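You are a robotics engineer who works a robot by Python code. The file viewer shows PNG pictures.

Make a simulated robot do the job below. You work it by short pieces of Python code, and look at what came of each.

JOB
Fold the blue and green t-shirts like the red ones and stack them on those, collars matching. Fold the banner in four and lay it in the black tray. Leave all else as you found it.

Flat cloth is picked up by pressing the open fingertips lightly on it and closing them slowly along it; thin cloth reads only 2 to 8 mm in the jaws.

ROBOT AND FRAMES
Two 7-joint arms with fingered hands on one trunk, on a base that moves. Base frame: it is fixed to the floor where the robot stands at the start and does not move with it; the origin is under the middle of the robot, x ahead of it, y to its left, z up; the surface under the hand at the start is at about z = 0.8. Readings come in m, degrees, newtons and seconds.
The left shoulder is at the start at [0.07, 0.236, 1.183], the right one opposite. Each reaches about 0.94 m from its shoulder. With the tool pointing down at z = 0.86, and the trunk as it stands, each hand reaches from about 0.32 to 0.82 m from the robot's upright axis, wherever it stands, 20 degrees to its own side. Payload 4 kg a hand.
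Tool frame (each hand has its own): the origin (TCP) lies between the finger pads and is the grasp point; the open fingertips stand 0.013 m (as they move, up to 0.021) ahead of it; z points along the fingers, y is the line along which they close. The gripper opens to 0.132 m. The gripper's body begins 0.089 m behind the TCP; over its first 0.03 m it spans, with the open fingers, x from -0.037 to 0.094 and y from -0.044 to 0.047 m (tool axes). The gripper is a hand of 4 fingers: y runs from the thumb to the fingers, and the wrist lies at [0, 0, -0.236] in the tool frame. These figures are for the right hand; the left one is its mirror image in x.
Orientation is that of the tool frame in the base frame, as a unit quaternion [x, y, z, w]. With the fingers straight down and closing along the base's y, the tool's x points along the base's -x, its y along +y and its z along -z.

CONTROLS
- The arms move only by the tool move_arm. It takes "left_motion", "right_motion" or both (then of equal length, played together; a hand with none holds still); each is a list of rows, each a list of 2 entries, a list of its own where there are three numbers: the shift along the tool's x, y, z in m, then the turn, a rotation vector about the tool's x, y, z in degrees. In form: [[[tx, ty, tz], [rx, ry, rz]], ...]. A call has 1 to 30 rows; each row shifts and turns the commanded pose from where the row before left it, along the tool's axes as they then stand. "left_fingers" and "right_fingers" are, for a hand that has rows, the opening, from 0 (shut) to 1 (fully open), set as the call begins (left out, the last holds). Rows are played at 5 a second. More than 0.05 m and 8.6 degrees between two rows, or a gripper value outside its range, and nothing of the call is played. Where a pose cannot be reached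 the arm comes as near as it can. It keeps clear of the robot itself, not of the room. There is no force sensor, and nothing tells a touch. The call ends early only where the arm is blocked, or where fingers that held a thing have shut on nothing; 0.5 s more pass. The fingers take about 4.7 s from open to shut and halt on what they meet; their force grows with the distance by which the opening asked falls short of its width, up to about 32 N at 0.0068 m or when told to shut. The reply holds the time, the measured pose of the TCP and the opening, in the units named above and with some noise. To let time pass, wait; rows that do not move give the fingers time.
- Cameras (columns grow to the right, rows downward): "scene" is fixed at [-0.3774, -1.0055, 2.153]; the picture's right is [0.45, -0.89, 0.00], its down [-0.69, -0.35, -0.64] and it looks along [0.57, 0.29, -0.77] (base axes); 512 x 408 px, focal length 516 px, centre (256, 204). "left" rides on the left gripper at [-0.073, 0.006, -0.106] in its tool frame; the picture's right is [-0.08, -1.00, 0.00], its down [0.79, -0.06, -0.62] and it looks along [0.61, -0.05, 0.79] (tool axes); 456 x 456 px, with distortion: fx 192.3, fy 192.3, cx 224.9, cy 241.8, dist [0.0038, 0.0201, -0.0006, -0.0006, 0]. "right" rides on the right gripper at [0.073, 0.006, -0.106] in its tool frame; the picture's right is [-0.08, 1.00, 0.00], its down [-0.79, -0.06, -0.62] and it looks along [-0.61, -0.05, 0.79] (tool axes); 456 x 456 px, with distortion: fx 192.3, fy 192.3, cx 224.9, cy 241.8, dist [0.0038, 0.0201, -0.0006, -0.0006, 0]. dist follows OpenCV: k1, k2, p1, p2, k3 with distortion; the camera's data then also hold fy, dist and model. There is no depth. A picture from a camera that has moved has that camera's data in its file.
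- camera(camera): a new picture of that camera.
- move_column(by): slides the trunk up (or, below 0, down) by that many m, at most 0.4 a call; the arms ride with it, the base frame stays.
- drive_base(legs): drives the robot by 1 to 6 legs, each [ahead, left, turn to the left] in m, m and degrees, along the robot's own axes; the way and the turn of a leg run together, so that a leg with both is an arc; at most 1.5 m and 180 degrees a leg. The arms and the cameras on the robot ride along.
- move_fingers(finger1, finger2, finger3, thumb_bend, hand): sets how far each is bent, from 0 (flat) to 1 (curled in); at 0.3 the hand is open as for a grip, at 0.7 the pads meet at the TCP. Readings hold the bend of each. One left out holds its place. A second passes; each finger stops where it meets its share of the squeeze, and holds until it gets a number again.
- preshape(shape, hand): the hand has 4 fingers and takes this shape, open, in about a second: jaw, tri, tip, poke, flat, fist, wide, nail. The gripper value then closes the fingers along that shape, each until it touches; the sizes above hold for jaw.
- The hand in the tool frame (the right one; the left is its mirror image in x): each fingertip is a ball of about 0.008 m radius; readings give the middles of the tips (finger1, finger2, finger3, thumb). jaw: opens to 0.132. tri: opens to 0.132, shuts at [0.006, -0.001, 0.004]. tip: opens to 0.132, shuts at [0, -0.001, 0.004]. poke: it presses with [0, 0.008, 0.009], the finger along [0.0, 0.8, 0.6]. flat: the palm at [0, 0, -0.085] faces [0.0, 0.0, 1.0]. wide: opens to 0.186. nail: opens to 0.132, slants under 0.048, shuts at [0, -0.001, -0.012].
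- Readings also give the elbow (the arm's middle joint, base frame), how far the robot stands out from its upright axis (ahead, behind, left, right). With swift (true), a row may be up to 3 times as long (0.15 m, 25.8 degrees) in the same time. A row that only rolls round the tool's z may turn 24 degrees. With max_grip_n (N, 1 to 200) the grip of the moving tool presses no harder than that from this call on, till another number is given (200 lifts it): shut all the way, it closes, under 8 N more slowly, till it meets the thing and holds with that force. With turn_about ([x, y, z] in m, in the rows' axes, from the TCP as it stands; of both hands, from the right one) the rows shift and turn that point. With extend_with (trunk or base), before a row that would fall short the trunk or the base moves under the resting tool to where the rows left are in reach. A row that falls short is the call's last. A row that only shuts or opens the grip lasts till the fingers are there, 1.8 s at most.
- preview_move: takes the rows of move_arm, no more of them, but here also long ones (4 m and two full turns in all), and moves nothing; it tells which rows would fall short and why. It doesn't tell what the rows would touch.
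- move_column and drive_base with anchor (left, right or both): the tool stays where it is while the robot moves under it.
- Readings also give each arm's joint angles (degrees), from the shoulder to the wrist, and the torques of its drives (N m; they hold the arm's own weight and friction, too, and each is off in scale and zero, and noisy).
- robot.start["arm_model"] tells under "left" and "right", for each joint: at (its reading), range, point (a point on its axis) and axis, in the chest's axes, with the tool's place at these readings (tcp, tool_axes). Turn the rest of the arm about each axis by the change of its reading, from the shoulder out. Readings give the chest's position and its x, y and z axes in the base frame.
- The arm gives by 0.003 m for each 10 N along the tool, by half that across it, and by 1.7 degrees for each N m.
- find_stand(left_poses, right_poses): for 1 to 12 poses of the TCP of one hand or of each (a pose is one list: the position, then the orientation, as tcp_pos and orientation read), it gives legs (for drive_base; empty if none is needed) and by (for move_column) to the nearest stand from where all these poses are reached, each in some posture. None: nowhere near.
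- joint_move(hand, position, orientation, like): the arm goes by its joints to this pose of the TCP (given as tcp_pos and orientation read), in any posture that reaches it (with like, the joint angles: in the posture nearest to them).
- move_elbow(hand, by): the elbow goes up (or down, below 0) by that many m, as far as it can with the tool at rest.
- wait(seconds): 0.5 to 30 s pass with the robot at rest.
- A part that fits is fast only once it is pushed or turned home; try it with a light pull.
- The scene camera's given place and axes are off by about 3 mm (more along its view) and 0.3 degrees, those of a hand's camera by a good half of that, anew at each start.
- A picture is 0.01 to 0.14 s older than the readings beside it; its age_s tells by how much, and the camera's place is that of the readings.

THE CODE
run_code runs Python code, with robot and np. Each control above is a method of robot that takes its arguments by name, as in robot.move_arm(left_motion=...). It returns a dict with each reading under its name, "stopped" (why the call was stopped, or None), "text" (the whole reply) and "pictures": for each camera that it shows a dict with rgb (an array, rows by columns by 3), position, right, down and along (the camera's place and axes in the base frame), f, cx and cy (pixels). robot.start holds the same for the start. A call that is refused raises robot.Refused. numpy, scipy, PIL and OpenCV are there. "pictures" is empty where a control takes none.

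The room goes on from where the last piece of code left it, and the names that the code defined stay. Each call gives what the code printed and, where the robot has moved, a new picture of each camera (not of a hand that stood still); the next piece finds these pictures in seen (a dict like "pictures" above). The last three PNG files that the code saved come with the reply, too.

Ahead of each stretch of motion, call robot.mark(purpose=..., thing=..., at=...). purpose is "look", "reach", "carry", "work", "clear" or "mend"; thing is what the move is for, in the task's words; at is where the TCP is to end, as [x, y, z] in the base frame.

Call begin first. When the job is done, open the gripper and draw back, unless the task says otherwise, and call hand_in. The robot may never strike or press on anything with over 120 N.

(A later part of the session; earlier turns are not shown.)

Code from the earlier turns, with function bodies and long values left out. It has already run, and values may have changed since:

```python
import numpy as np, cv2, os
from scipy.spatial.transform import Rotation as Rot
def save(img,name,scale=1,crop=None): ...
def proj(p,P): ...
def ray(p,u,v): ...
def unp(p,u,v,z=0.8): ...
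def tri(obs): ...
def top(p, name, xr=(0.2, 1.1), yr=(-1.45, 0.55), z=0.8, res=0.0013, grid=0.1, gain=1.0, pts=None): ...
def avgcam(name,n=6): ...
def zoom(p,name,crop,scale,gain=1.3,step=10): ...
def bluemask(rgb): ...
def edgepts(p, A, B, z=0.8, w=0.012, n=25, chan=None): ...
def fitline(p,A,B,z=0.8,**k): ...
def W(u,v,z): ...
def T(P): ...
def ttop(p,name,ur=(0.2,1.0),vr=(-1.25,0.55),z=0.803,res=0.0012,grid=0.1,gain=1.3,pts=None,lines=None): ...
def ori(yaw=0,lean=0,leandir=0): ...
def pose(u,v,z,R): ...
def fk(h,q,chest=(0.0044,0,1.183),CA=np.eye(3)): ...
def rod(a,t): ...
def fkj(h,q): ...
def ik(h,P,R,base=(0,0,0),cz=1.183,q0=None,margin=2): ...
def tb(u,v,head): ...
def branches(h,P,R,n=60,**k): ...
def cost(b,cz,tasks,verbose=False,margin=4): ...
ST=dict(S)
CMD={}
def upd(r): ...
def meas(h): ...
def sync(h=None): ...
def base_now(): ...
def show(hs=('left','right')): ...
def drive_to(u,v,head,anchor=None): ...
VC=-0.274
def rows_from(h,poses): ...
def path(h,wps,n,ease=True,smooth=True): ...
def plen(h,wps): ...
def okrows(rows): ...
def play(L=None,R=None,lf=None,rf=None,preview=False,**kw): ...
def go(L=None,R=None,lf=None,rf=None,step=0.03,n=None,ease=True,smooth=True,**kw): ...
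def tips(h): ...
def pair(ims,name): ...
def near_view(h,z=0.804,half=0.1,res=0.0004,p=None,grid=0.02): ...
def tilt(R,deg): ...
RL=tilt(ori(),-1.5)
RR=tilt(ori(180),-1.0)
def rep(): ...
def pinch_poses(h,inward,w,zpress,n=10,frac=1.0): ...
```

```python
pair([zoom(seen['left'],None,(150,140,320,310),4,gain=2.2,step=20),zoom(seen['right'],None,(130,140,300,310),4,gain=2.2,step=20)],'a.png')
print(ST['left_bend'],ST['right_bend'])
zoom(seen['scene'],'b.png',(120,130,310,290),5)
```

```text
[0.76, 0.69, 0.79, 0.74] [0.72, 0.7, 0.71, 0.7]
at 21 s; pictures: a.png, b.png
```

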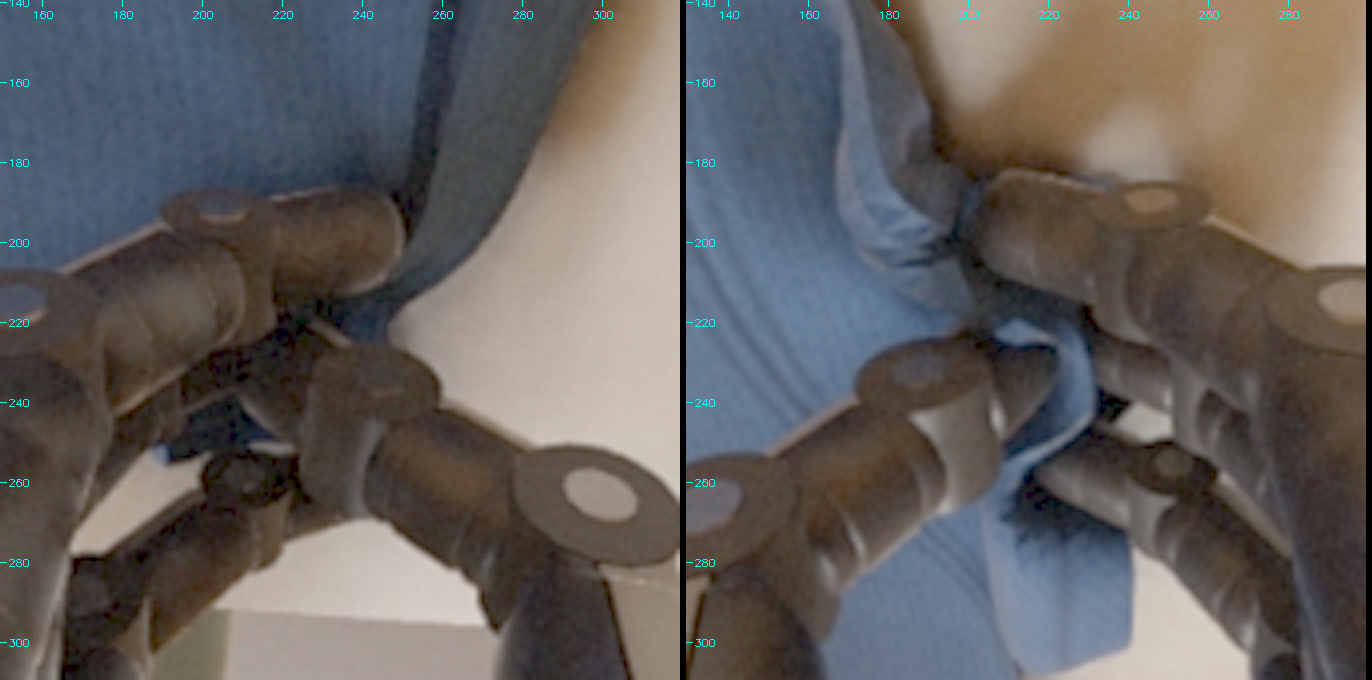

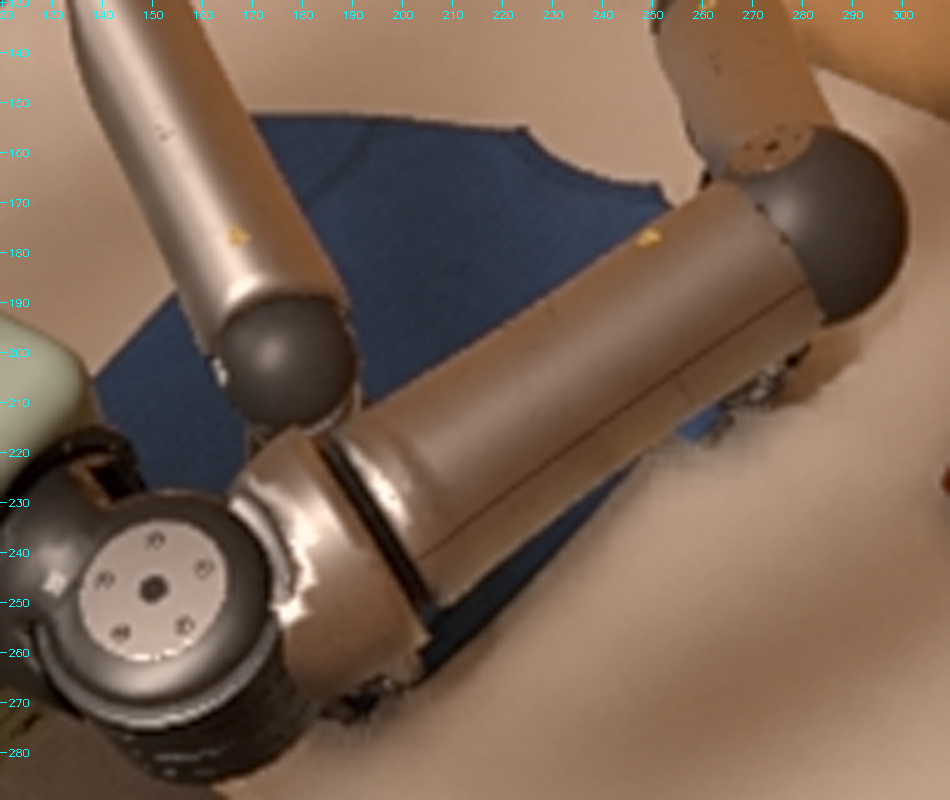

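```python
robot.mark(purpose='work',thing='blue t-shirt',at=list(map(float,W(0.667,-0.28,0.83))))
r=go([(0.329,-0.400,0.828),(0.329,-0.388,0.84)],[(0.667,-0.470,0.845),(0.667,-0.445,0.878)],n=6); show()
print(ST['left_fingertips'],ST['right_fingertips'])
```

```text
left T [ 0.328  -0.3876  0.8408] cmd [ 0.329 -0.388  0.84 ] w 0.0562 y [-0.    1.    0.02] z [ 0.    0.02 -1.  ] q [106, -17, -104, 113, -68, 7, -51]
right T [ 0.6671 -0.444   0.8778] cmd [ 0.667 -0.445  0.878] w 0.0 y [ 0.   -1.    0.01] z [-0.   -0.01 -1.  ] q [108, 24, -120, 83, -71, 19, -122]
base T [ 0.061 -0.268] 0.5 chest z 1.1834 clock 23.1
[[-0.0226, 0.0025, 0.0036], [-0.0007, 0.0101, 0.0065], [0.0226, 0.0015, 0.0049], [-0.0004, -0.0047, 0.0035]] [[0.0226, -0.0141, -0.0028], [-0.0005, 0.0163, 0.0087], [-0.0227, -0.0119, -0.0032], [0.0005, 0.0036, -0.0021]]
at 23 s; pictures: scene, right, left
```

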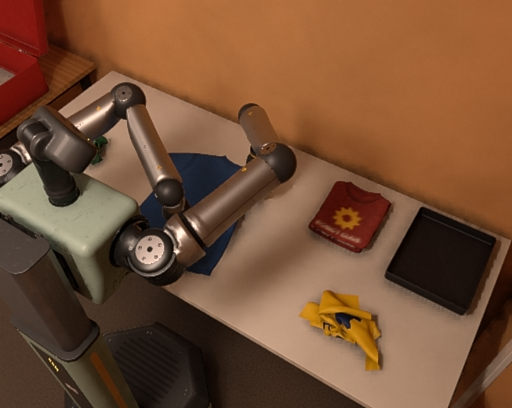

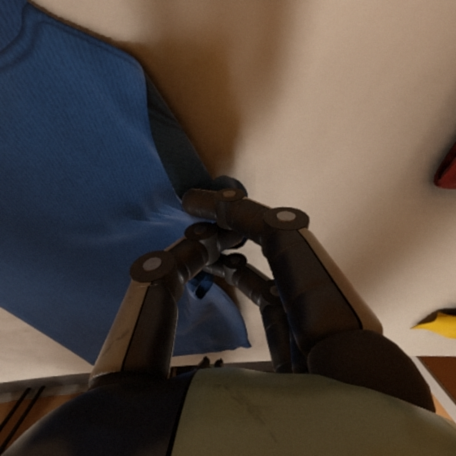

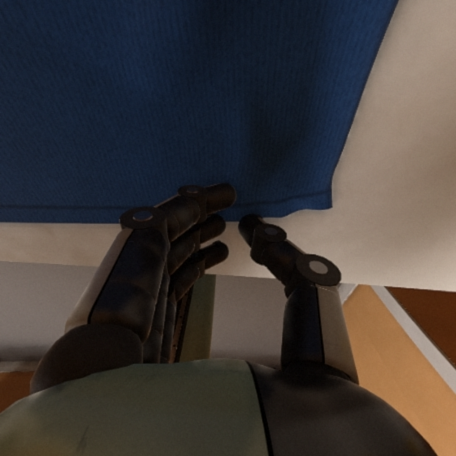

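```python
r=robot.camera(camera='left'); print(r['text']); 
p=r['pictures']['left']
pair([zoom(p,None,(150,140,350,310),4,gain=2.2,step=20),zoom(seen['right'],None,(130,140,300,310),4,gain=2.2,step=20)],'a.png')
ttop(p,'b.png',ur=(0.22,0.45),vr=(-0.52,-0.28),res=0.0004,grid=0.02,pts=tips('left'))
```

```text
taken
at 25 s; pictures: a.png, b.png
```

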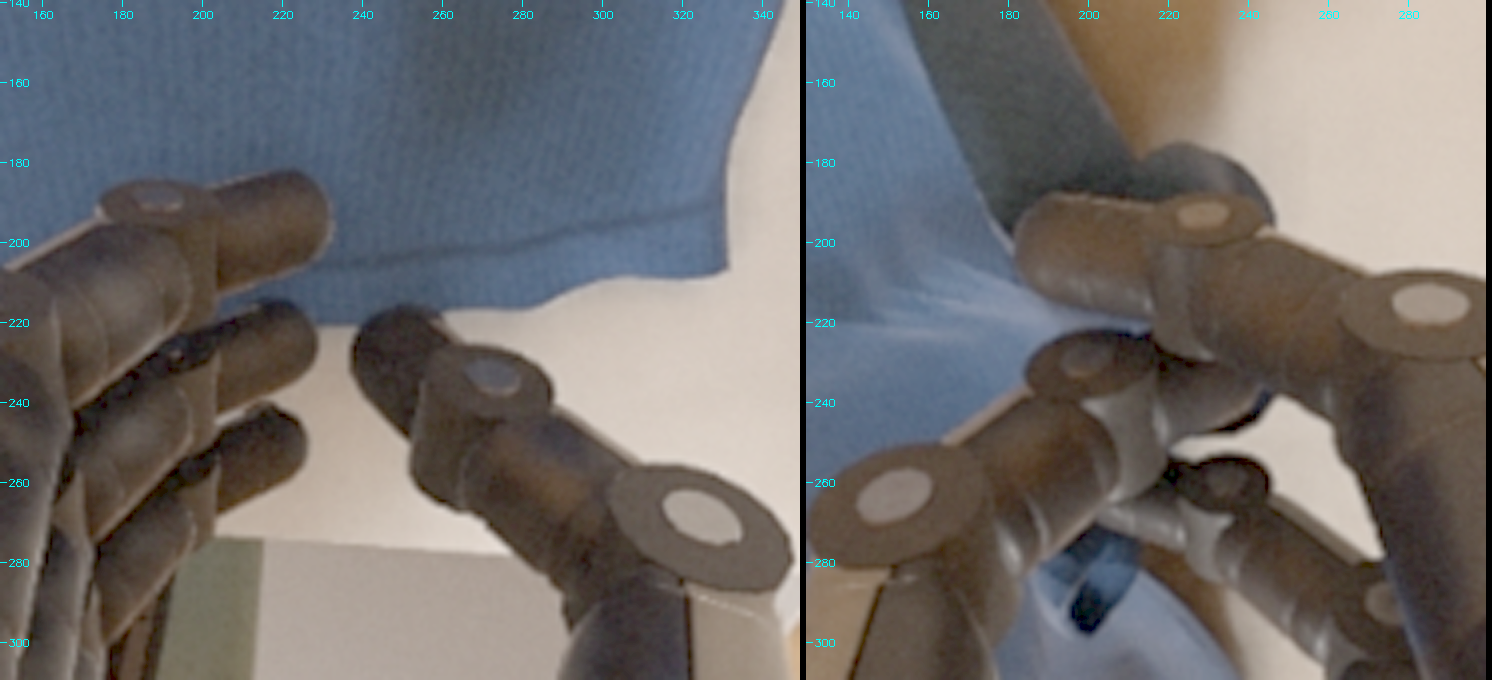

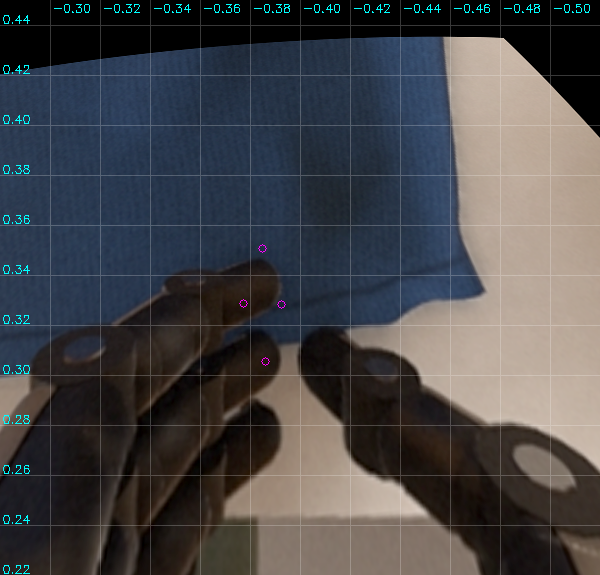

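```python
sc2=avgcam('scene',3)
out=[(0.30,VC+0.182),(0.30,VC-0.182),(0.593,VC-0.182),(0.578,VC-0.219),(0.676,VC-0.279),(0.797,VC-0.057),(0.797,VC+0.057),(0.676,VC+0.279),(0.578,VC+0.219),(0.593,VC+0.182),(0.30,VC+0.182)]
pair([ttop(q,None,ur=(0.2,0.9),vr=(-0.6,0.05),res=0.0013,lines=[out],gain=1.6) for q in (sc2,seen['right'],p)],'a.png')
X,e=tri([(p,331,206.5),(seen['right'],249.5,347)]);print(T(X),e)
zoom(sc2,'b.png',(120,130,310,290),5)
```

```text
[ 0.33781086 -0.46822908  0.81205292] [array([0.6, 0.4]), array([-0.2, -0.1])]
at 25 s; pictures: a.png, b.png
```

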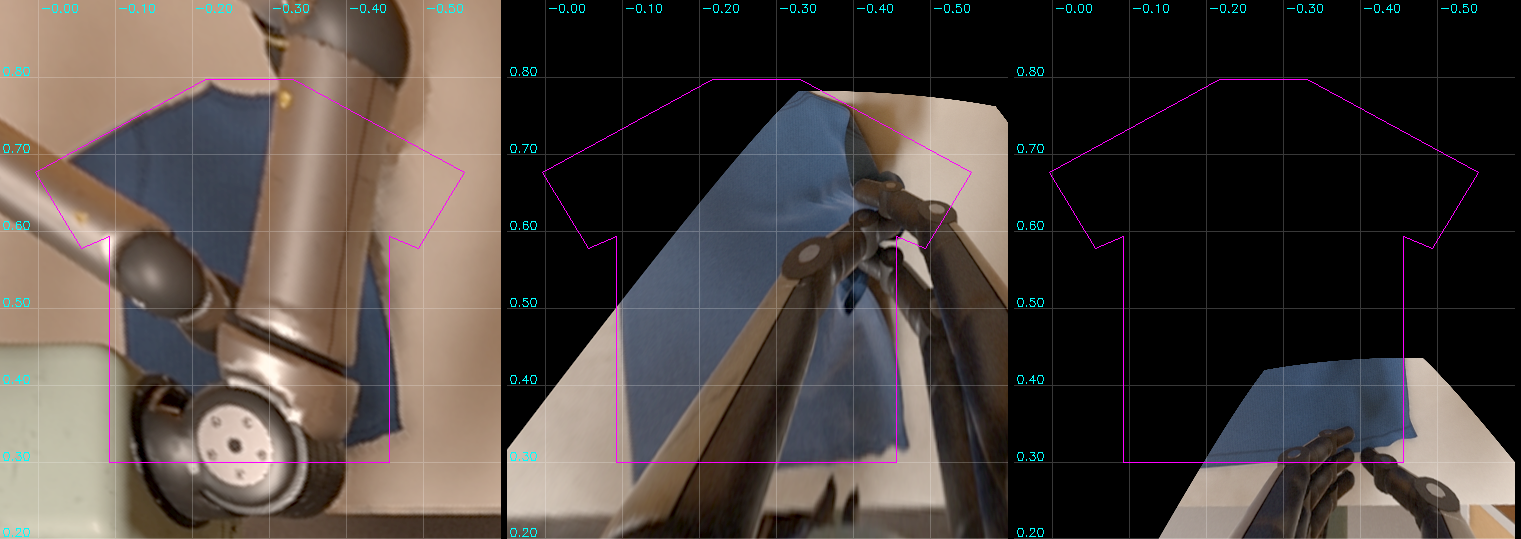

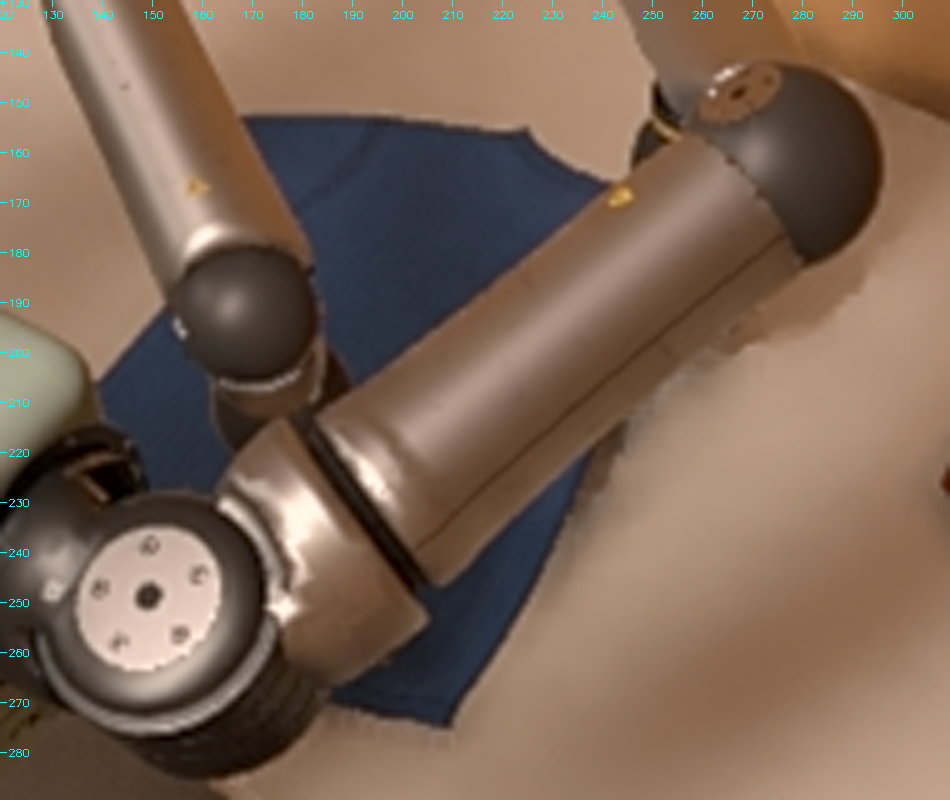

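```python
robot.mark(purpose='mend',thing='blue t-shirt',at=list(map(float,W(0.355,-0.419,0.812))))
RL=tilt(ori(8),-1.5)
r=go([(0.345,-0.41,0.84,RL),(0.355,-0.419,0.83,RL),(0.355,-0.419,0.8125,RL)],None,lf=0.05,n=12); rep(); print(ST['left_fingertips'])
pA=robot.camera(camera='left')['pictures']['left']
d=(-np.sin(np.radians(8)),np.cos(np.radians(8)))
r=play(pinch_poses('left',d,0.05-0.014+0.004,0.8125,n=8,frac=0.8),None,lf=0.014); rep(); print(ST['left_fingertips'],ST['left_bend'])
pB=robot.camera(camera='left')['pictures']['left']
pair([zoom(q,None,(130,130,330,310),3.5,gain=2.2,step=20) for q in (pA,pB)],'a.png')
```

```text
left dz 1.9 z 0.8125 w 0.0504 tipz [0.0043 0.0046 0.0047 0.0031] tq [16.6, 5.32, 8.3, -1.69, -0.08, -0.49, 0.11]
right dz -0.2 z 0.8780 w 0.0 tipz [-0.0028  0.0106 -0.0033 -0.0006] tq [24.04, -0.11, 6.32, -3.18, 0.02, -0.21, -0.03]
[[-0.0225, 0.0336, 0.0043], [0.0, 0.0334, 0.0046], [0.0233, 0.0332, 0.0047], [-0.0002, -0.0343, 0.0031]]
left dz 1.3 z 0.8125 w 0.0086 tipz [0.0036 0.005  0.0032 0.0013] tq [16.55, 4.5, 8.8, -1.67, 0.16, -0.42, 0.09]
right dz -0.3 z 0.8780 w 0.0 tipz [-0.0028  0.0106 -0.0033 -0.0006] tq [24.06, -0.09, 6.34, -3.16, -0.03, -0.18, -0.07]
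[[-0.0228, 0.0078, 0.0036], [0.0, 0.0118, 0.005], [0.0235, 0.0084, 0.0032], [0.0, -0.0073, 0.0013]] [0.7, 0.68, 0.7, 0.68]
at 30 s; pictures: scene, left, a.png
```

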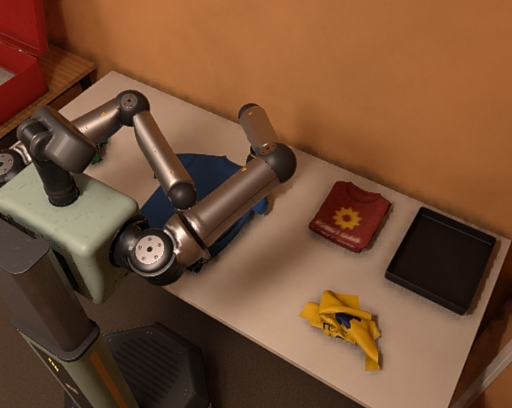

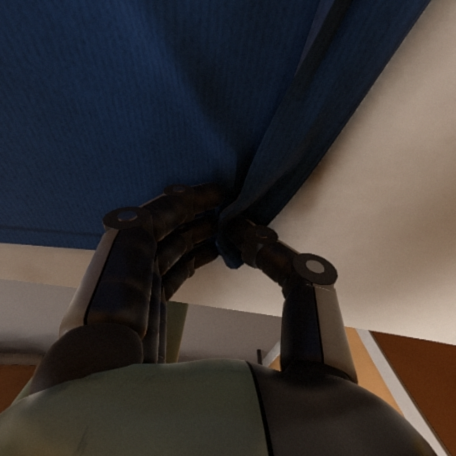

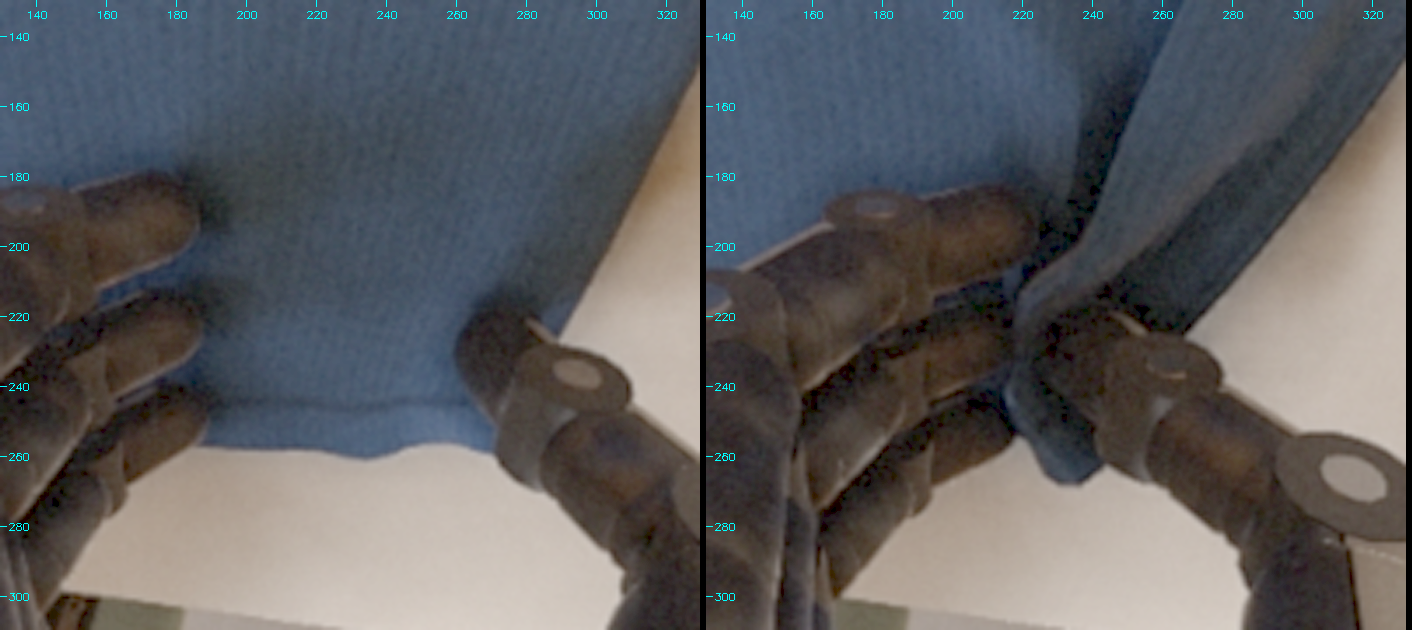

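```python
robot.mark(purpose='work',thing='blue t-shirt',at=list(map(float,W(0.667,-0.28,0.83))))
show()
r=go([(0.352,-0.395,0.828),(0.350,-0.378,0.838),(0.348,-0.362,0.836)],[(0.667,-0.40,0.895),(0.667,-0.35,0.888),(0.667,-0.31,0.862)],n=12); show()
print(ST['left_fingertips'],ST['right_fingertips'])
```

```text
left T [ 0.3516 -0.4043  0.8138] cmd [ 0.353  -0.4047  0.8125] w 0.0086 y [-0.14  0.99  0.03] z [-0.    0.03 -1.  ] q [102, -19, -108, 105, -67, 6, -49]
right T [ 0.6669 -0.4446  0.8777] cmd [ 0.667 -0.445  0.878] w 0.0 y [ 0.   -1.    0.01] z [-0.   -0.01 -1.  ] q [108, 24, -120, 83, -71, 19, -122]
base T [ 0.061 -0.268] 0.5 chest z 1.1834 clock 29.5
left T [ 0.3469 -0.3619  0.8364] cmd [ 0.348 -0.362  0.836] w 0.0151 y [-0.14  0.99  0.02] z [-0.    0.02 -1.  ] q [105, -12, -106, 115, -68, 6, -46]
right T [ 0.6668 -0.3092  0.8616] cmd [ 0.667 -0.31   0.862] w 0.0 y [ 0.   -1.    0.01] z [-0.01 -0.01 -1.  ] q [104, 6, -118, 72, -70, 21, -113]
base T [ 0.061 -0.268] 0.5 chest z 1.1827 clock 32.8
[[-0.0235, 0.0149, 0.0046], [-0.0001, 0.0152, 0.0039], [0.0232, 0.0157, 0.005], [0.0008, -0.0158, 0.0031]] [[0.0226, -0.0141, -0.0028], [0.0, 0.0181, 0.0106], [-0.023, -0.0143, -0.0033], [0.0, 0.0063, -0.0006]]
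at 33 s; pictures: scene, right, left
```

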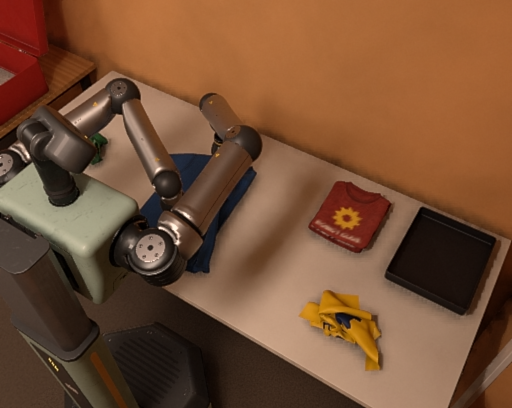

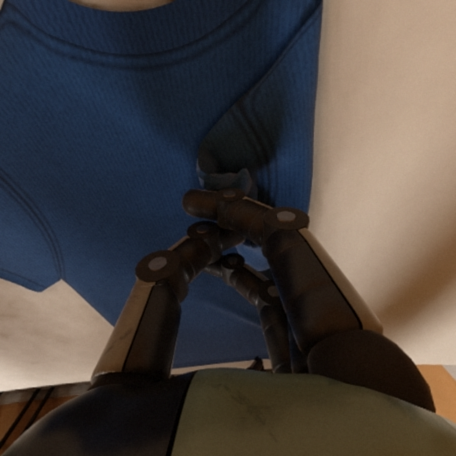

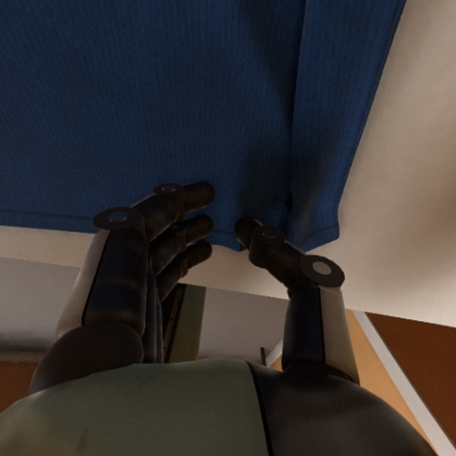

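```python
sc2=avgcam('scene',3)
pair([ttop(q,None,ur=(0.2,0.9),vr=(-0.6,0.05),res=0.0013,lines=[out],gain=1.8) for q in (sc2,seen['right'],seen['left'])],'a.png')
pair([zoom(seen['left'],None,(180,0,420,280),3,gain=2.2,step=20),zoom(seen['right'],None,(120,0,360,280),3,gain=2.2,step=20)],'c.png')
zoom(sc2,'b.png',(120,130,310,290),5,gain=1.8)
```

```text
at 33 s; pictures: a.png, c.png, b.png
```

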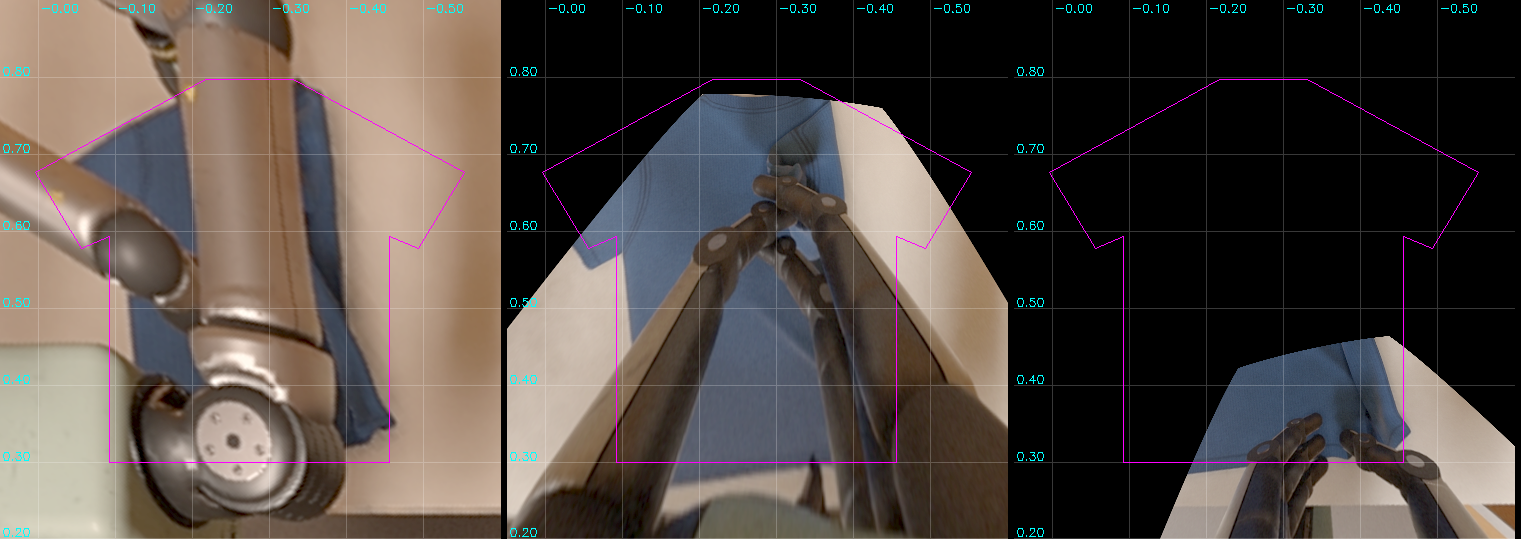

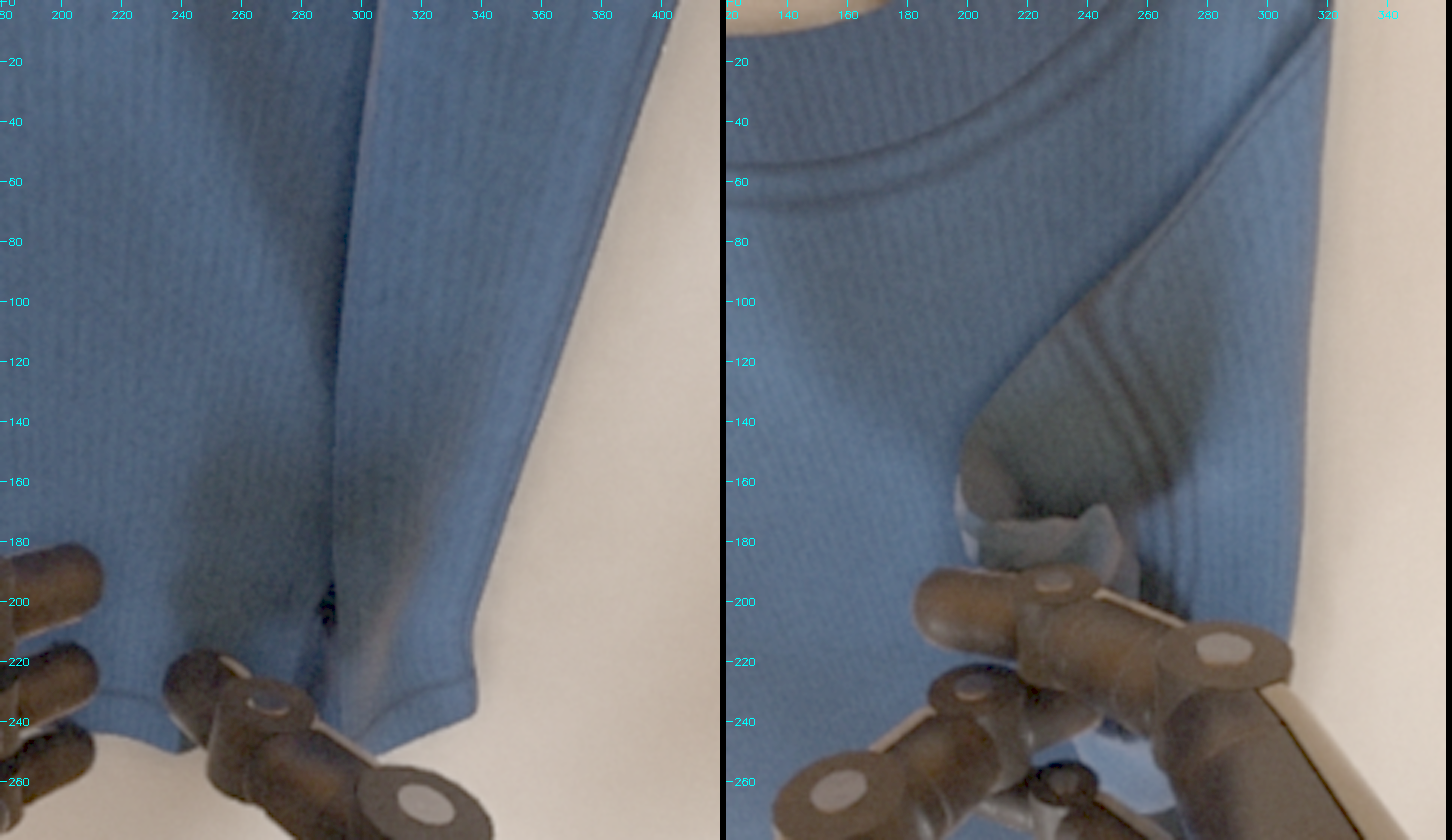

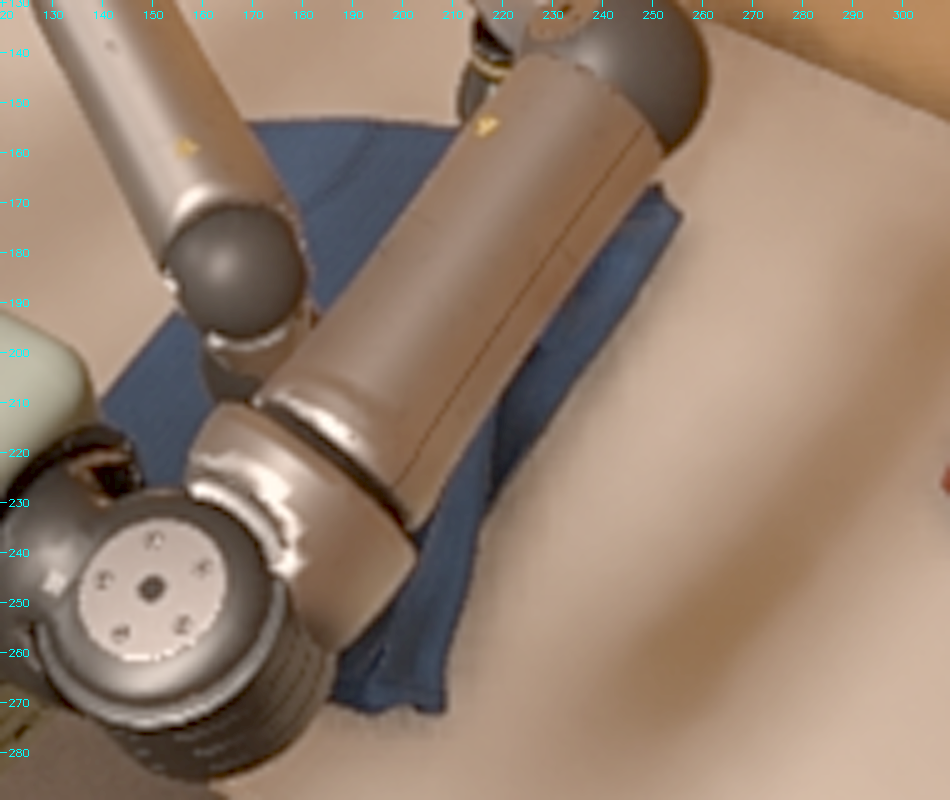

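```python
X,e=tri([(seen['left'],338.7,237),(sc2,208.5,272)]);print('corner',T(X).round(4),e)
lprev=seen['left']
robot.mark(purpose='mend',thing='blue t-shirt',at=list(map(float,W(0.363,-0.437,0.813))))
RL=ori(-35)
r=go([(0.355,-0.40,0.852,ori(-10)),(0.363,-0.435,0.855,RL)],None,n=7)
r=upd(robot.preshape(shape='tip',hand='left')); print(ST['left_fingertips'],ST['left_bend'],ST['left_width']); show()
```

```text
corner [ 0.3453 -0.4638  0.8081] [array([ 4.3, -1.7]), array([-1.1,  0.3])]
[[-0.0227, 0.0974, -0.0076], [0.0006, 0.0728, 0.0058], [0.0235, 0.0949, -0.0063], [-0.0003, -0.0723, 0.0044]] [0.06, 0.31, 0.1, 0.32] 0.1318
left T [ 0.3616 -0.4346  0.8558] cmd [ 0.363 -0.435  0.855] w 0.1318 y [ 0.57  0.82 -0.  ] z [-0. -0. -1.] q [111, -21, -106, 102, -63, 14, -92]
right T [ 0.6668 -0.3095  0.8617] cmd [ 0.667 -0.31   0.862] w 0.0 y [ 0.   -1.    0.01] z [-0.   -0.01 -1.  ] q [104, 6, -118, 72, -70, 21, -113]
base T [ 0.061 -0.268] 0.5 chest z 1.1827 clock 35.7
at 36 s; pictures: scene, left
```

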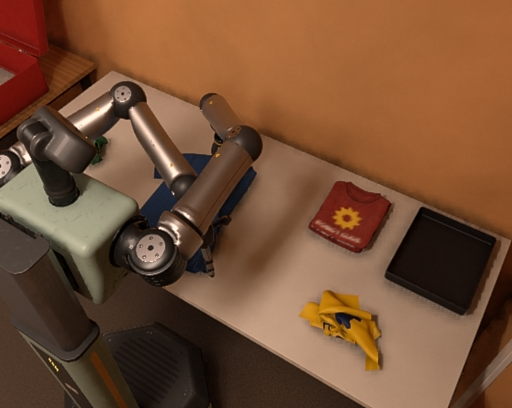

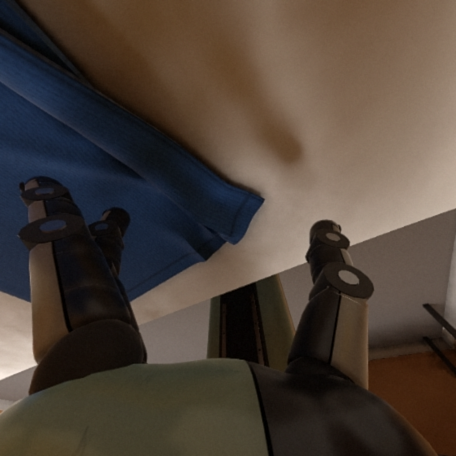

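```python
l3=seen['left']
zoom(l3,'a.png',(100,120,300,290),5,gain=2.2)
X,e=tri([(lprev,338.7,237),(l3,265,199.5)]);print('corner',T(X).round(4),e)
ttop(l3,'b.png',ur=(0.28,0.52),vr=(-0.52,-0.3),res=0.0004,grid=0.02,z=0.808,gain=2)
```

```text
corner [ 0.3414 -0.4638  0.8052] [array([ 0. , -0.1]), array([0. , 0.1])]
at 36 s; pictures: a.png, b.png
```

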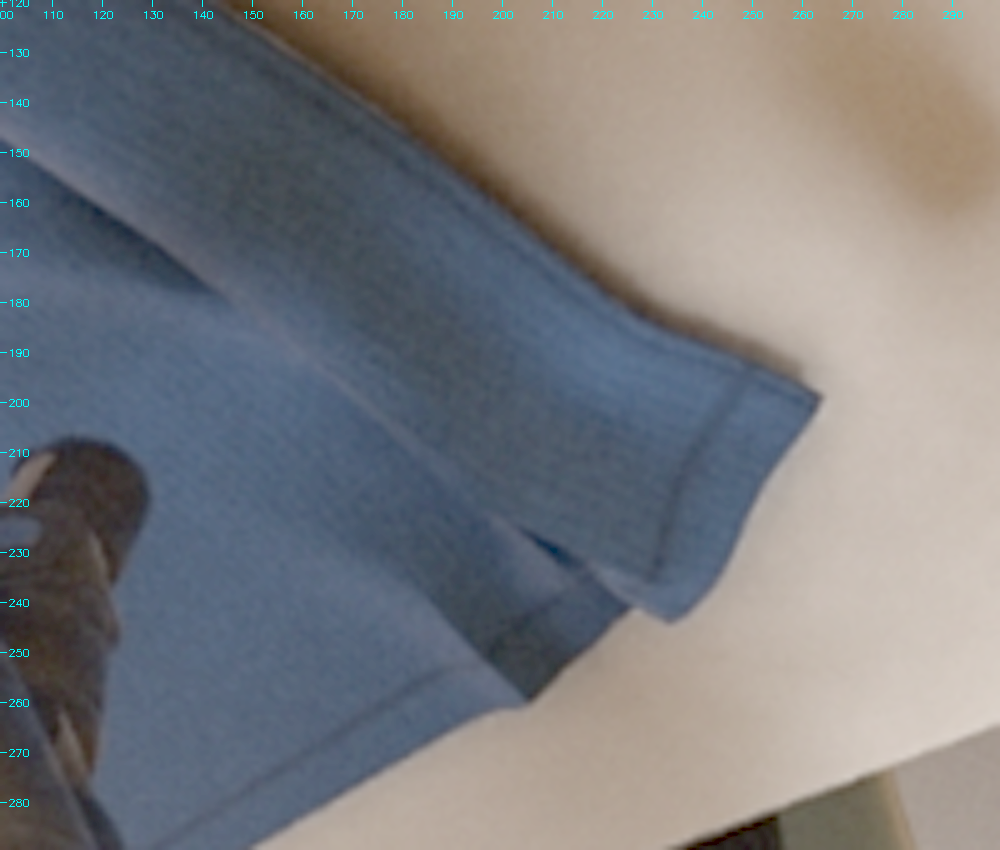

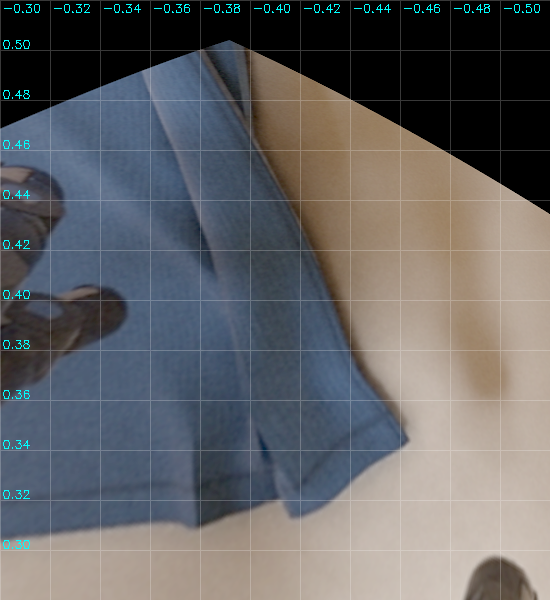

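```python
RL=tilt(ori(-40),-2.5)
r=go([(0.3635,-0.432,0.84,RL)],None,lf=0.038,n=16)
r=go([(0.3635,-0.432,0.8125,RL)],None,n=5); rep(); print(ST['left_fingertips'])
pA=robot.camera(camera='left')['pictures']['left']
d=(0.643,0.766)
r=play(pinch_poses('left',d,0.038,0.8125,n=10,frac=0.7),None,lf=0,max_grip_n=12); rep(); print(ST['left_fingertips'],ST['left_bend'])
pB=robot.camera(camera='left')['pictures']['left']
pair([zoom(q,None,(130,130,330,310),3.5,gain=2.2,step=20) for q in (pA,pB)],'a.png')
```

```text
left dz 3.1 z 0.8125 w 0.0389 tipz [-0.0118  0.0041 -0.0118  0.0028] tq [15.61, 4.27, 7.88, -1.88, 0.09, -0.42, 0.07]
right dz 0.5 z 0.8620 w 0.0 tipz [-0.0028  0.0106 -0.0033 -0.0006] tq [24.37, 1.19, 5.39, -3.65, 0.13, -0.29, -0.08]
[[-0.0232, 0.1026, -0.0118], [-0.0003, 0.0275, 0.0041], [0.0231, 0.1021, -0.0118], [-0.0002, -0.0289, 0.0028]]
left dz 2.9 z 0.8125 w 0.0025 tipz [-0.0088  0.0048 -0.0088  0.0043] tq [16.09, 4.67, 7.5, -1.37, -0.07, -0.38, 0.14]
right dz -0.4 z 0.8620 w 0.0 tipz [-0.0028  0.0111 -0.0033 -0.0017] tq [25.21, 1.44, 5.77, -3.49, 0.02, -0.22, -0.04]
[[-0.023, 0.0982, -0.0088], [-0.0001, 0.0112, 0.0048], [0.0228, 0.0986, -0.0088], [0.0, -0.0087, 0.0043]] [0.05, 0.69, 0.05, 0.7]
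at 44 s; pictures: scene, left, a.png
```

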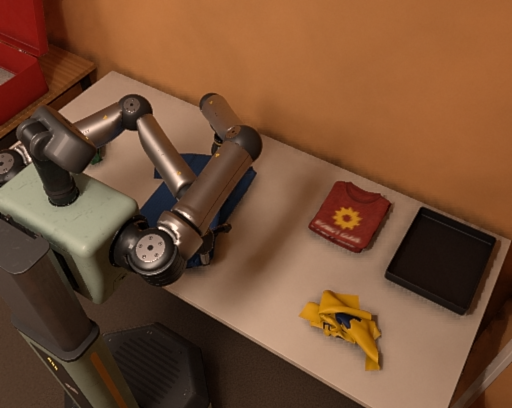

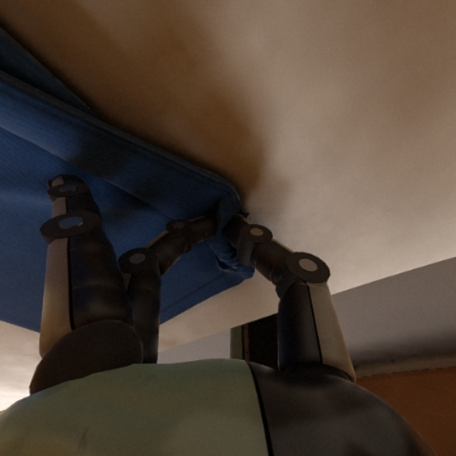

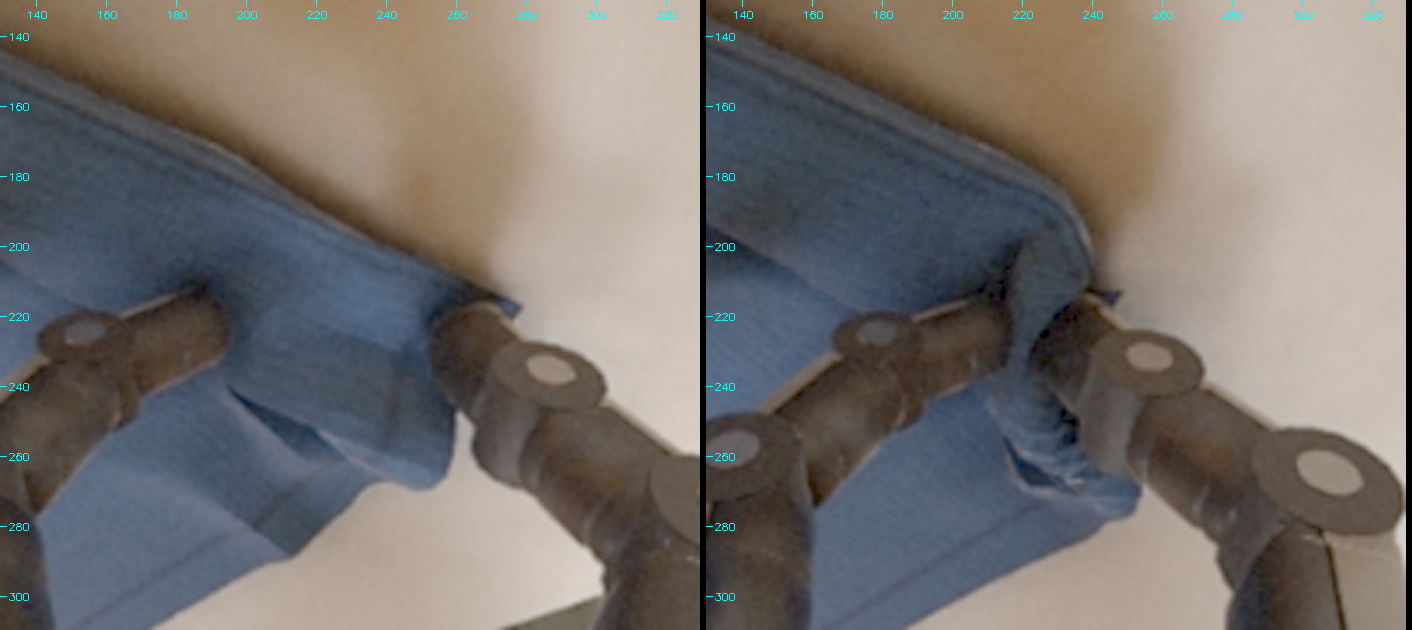

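```python
robot.mark(purpose='work',thing='blue t-shirt',at=list(map(float,W(0.336,-0.346,0.828))))
r=go([(0.366,-0.425,0.835,ori(-28)),(0.355,-0.395,0.855,ori(2)),(0.342,-0.362,0.848,ori(34)),(0.336,-0.346,0.83,ori(52))],[(0.667,-0.29,0.855),(0.667,-0.267,0.832)],n=16); show()
print(ST['left_fingertips'],ST['right_fingertips'])
```

```text
left T [ 0.335  -0.3446  0.8303] cmd [ 0.336 -0.346  0.83 ] w 0.0018 y [-0.79  0.62 -0.  ] z [ 0. -0. -1.] q [101, -9, -105, 120, -70, 1, 0]
right T [ 0.6674 -0.2659  0.8321] cmd [ 0.667 -0.267  0.832] w 0.0 y [-0.   -1.    0.01] z [-0.01 -0.01 -1.  ] q [100, -1, -119, 65, -68, 21, -112]
base T [ 0.061 -0.268] 0.5 chest z 1.184 clock 47.3
[[-0.0233, 0.0859, 0.0003], [0.0001, 0.0096, 0.005], [0.0225, 0.079, 0.0042], [0.0, -0.0087, 0.0043]] [[0.0226, -0.0141, -0.0028], [-0.0002, 0.0168, 0.0113], [-0.023, -0.0143, -0.0033], [0.0005, 0.0058, -0.0011]]
at 48 s; pictures: scene, right, left
```

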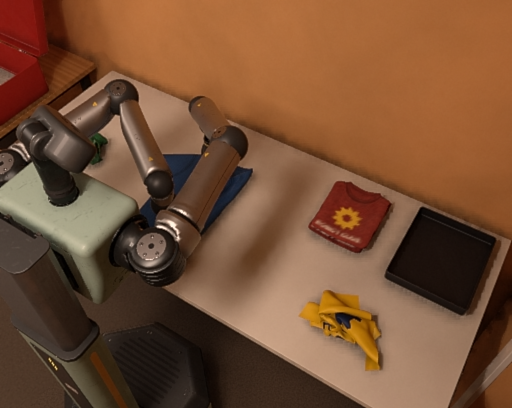

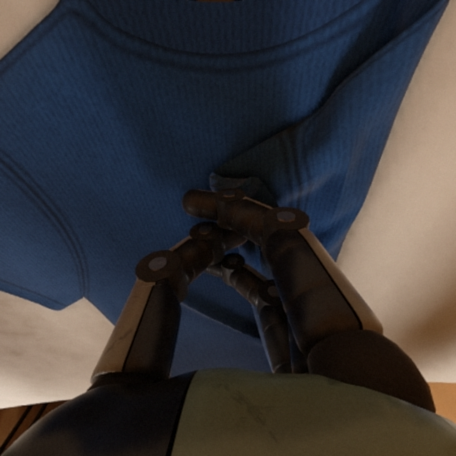

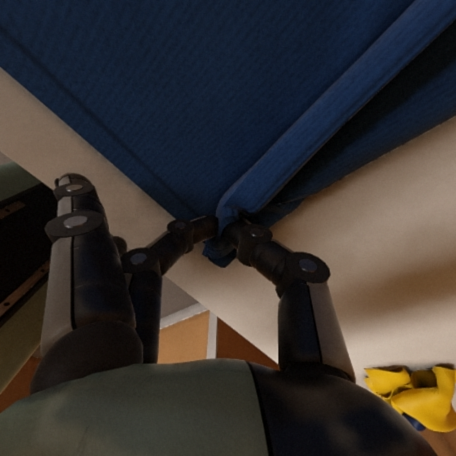

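```python
sc2=avgcam('scene',3)
pair([ttop(q,None,ur=(0.2,0.9),vr=(-0.6,0.05),res=0.0013,lines=[out],gain=1.8) for q in (sc2,seen['right'],seen['left'])],'a.png')
pair([zoom(seen['left'],None,(150,0,456,300),2.5,gain=2.2,step=20),zoom(seen['right'],None,(150,0,456,340),2.5,gain=2.2,step=20)],'c.png')
```

```text
at 48 s; pictures: a.png, c.png
```

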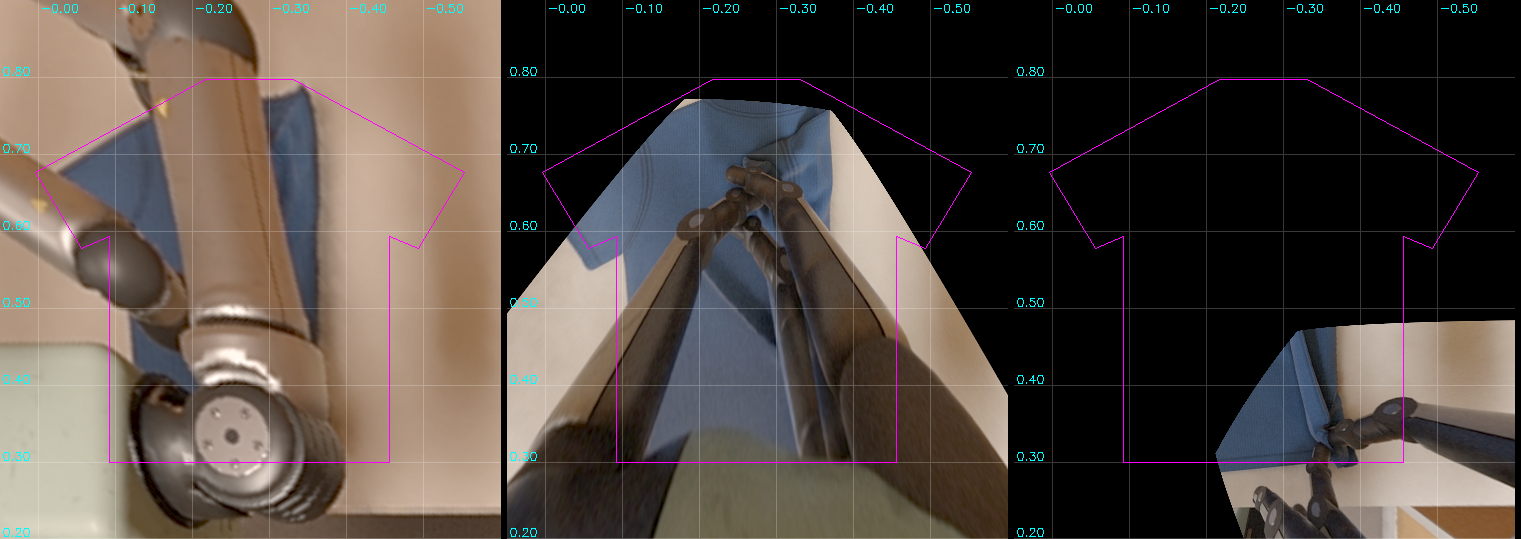

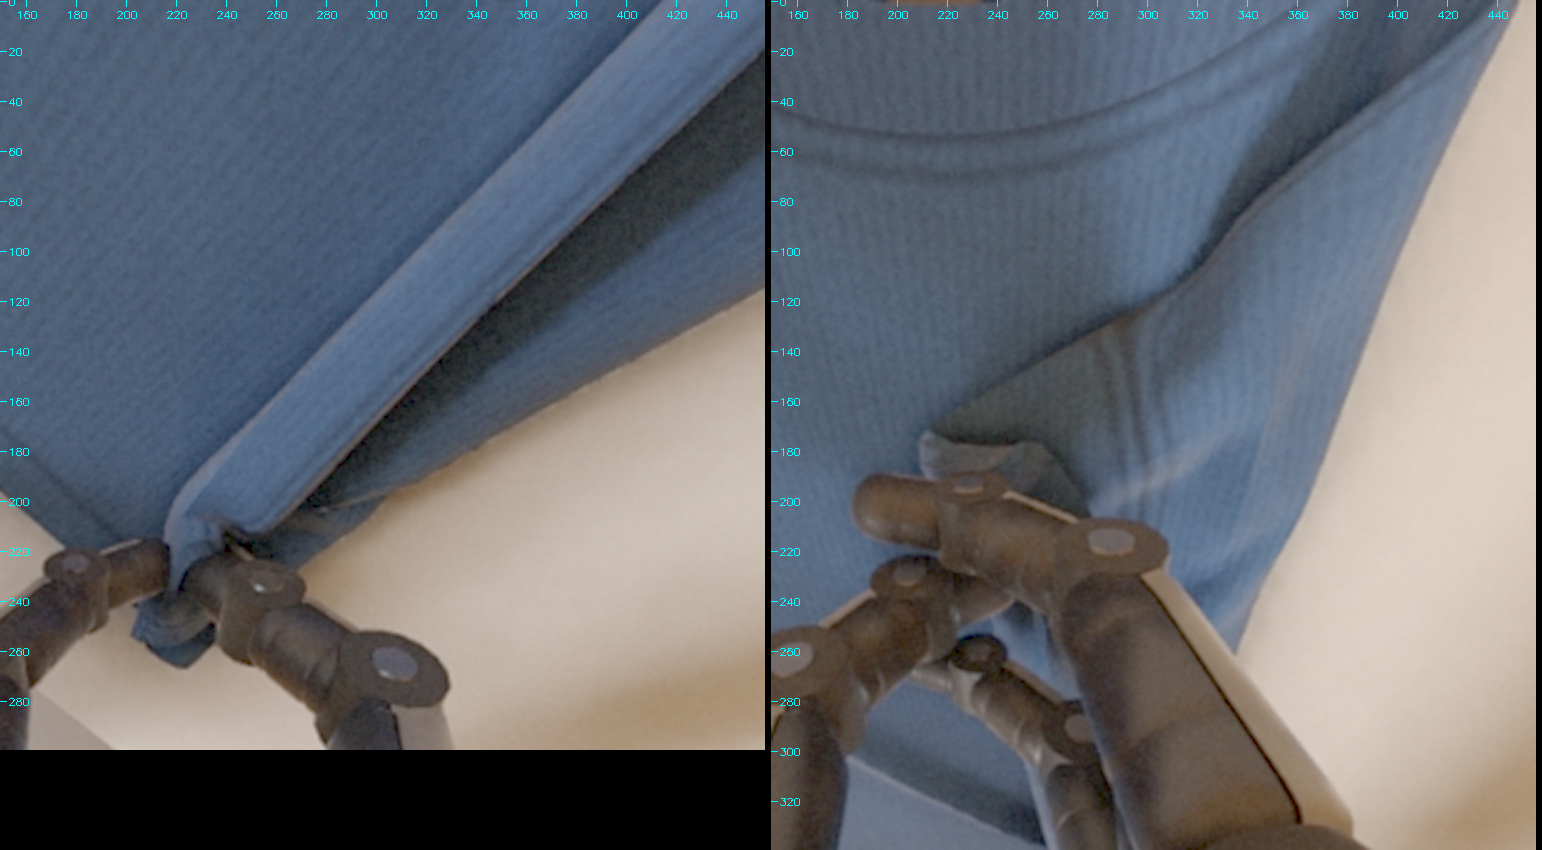

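```python
r=go([(0.338,-0.352,0.835),(0.339,-0.360,0.826)],[(0.664,-0.277,0.838),(0.661,-0.286,0.83)],n=5)
robot.mark(purpose='clear',thing='blue t-shirt',at=list(map(float,W(0.33,-0.29,0.88))))
L=path('left',[(0.339,-0.360,0.826)],5)+[]; R_=path('right',[(0.661,-0.286,0.83)],5)
r=play(L,R_,lf=0.03,rf=0.04); print(ST['left_fingertips'],ST['right_fingertips'])
pA=robot.camera(camera='left')['pictures']['left'];pB=robot.camera(camera='right')['pictures']['right']
```

```text
[[-0.0229, 0.1023, -0.0122], [0.0001, 0.0224, 0.0047], [0.0223, 0.1012, -0.0101], [-0.0001, -0.0251, 0.0015]] [[0.0225, 0.0262, 0.0055], [0.0005, 0.028, 0.0051], [-0.0226, 0.027, 0.0047], [0.0004, -0.0304, 0.004]]
at 52 s; pictures: scene, right, left
```

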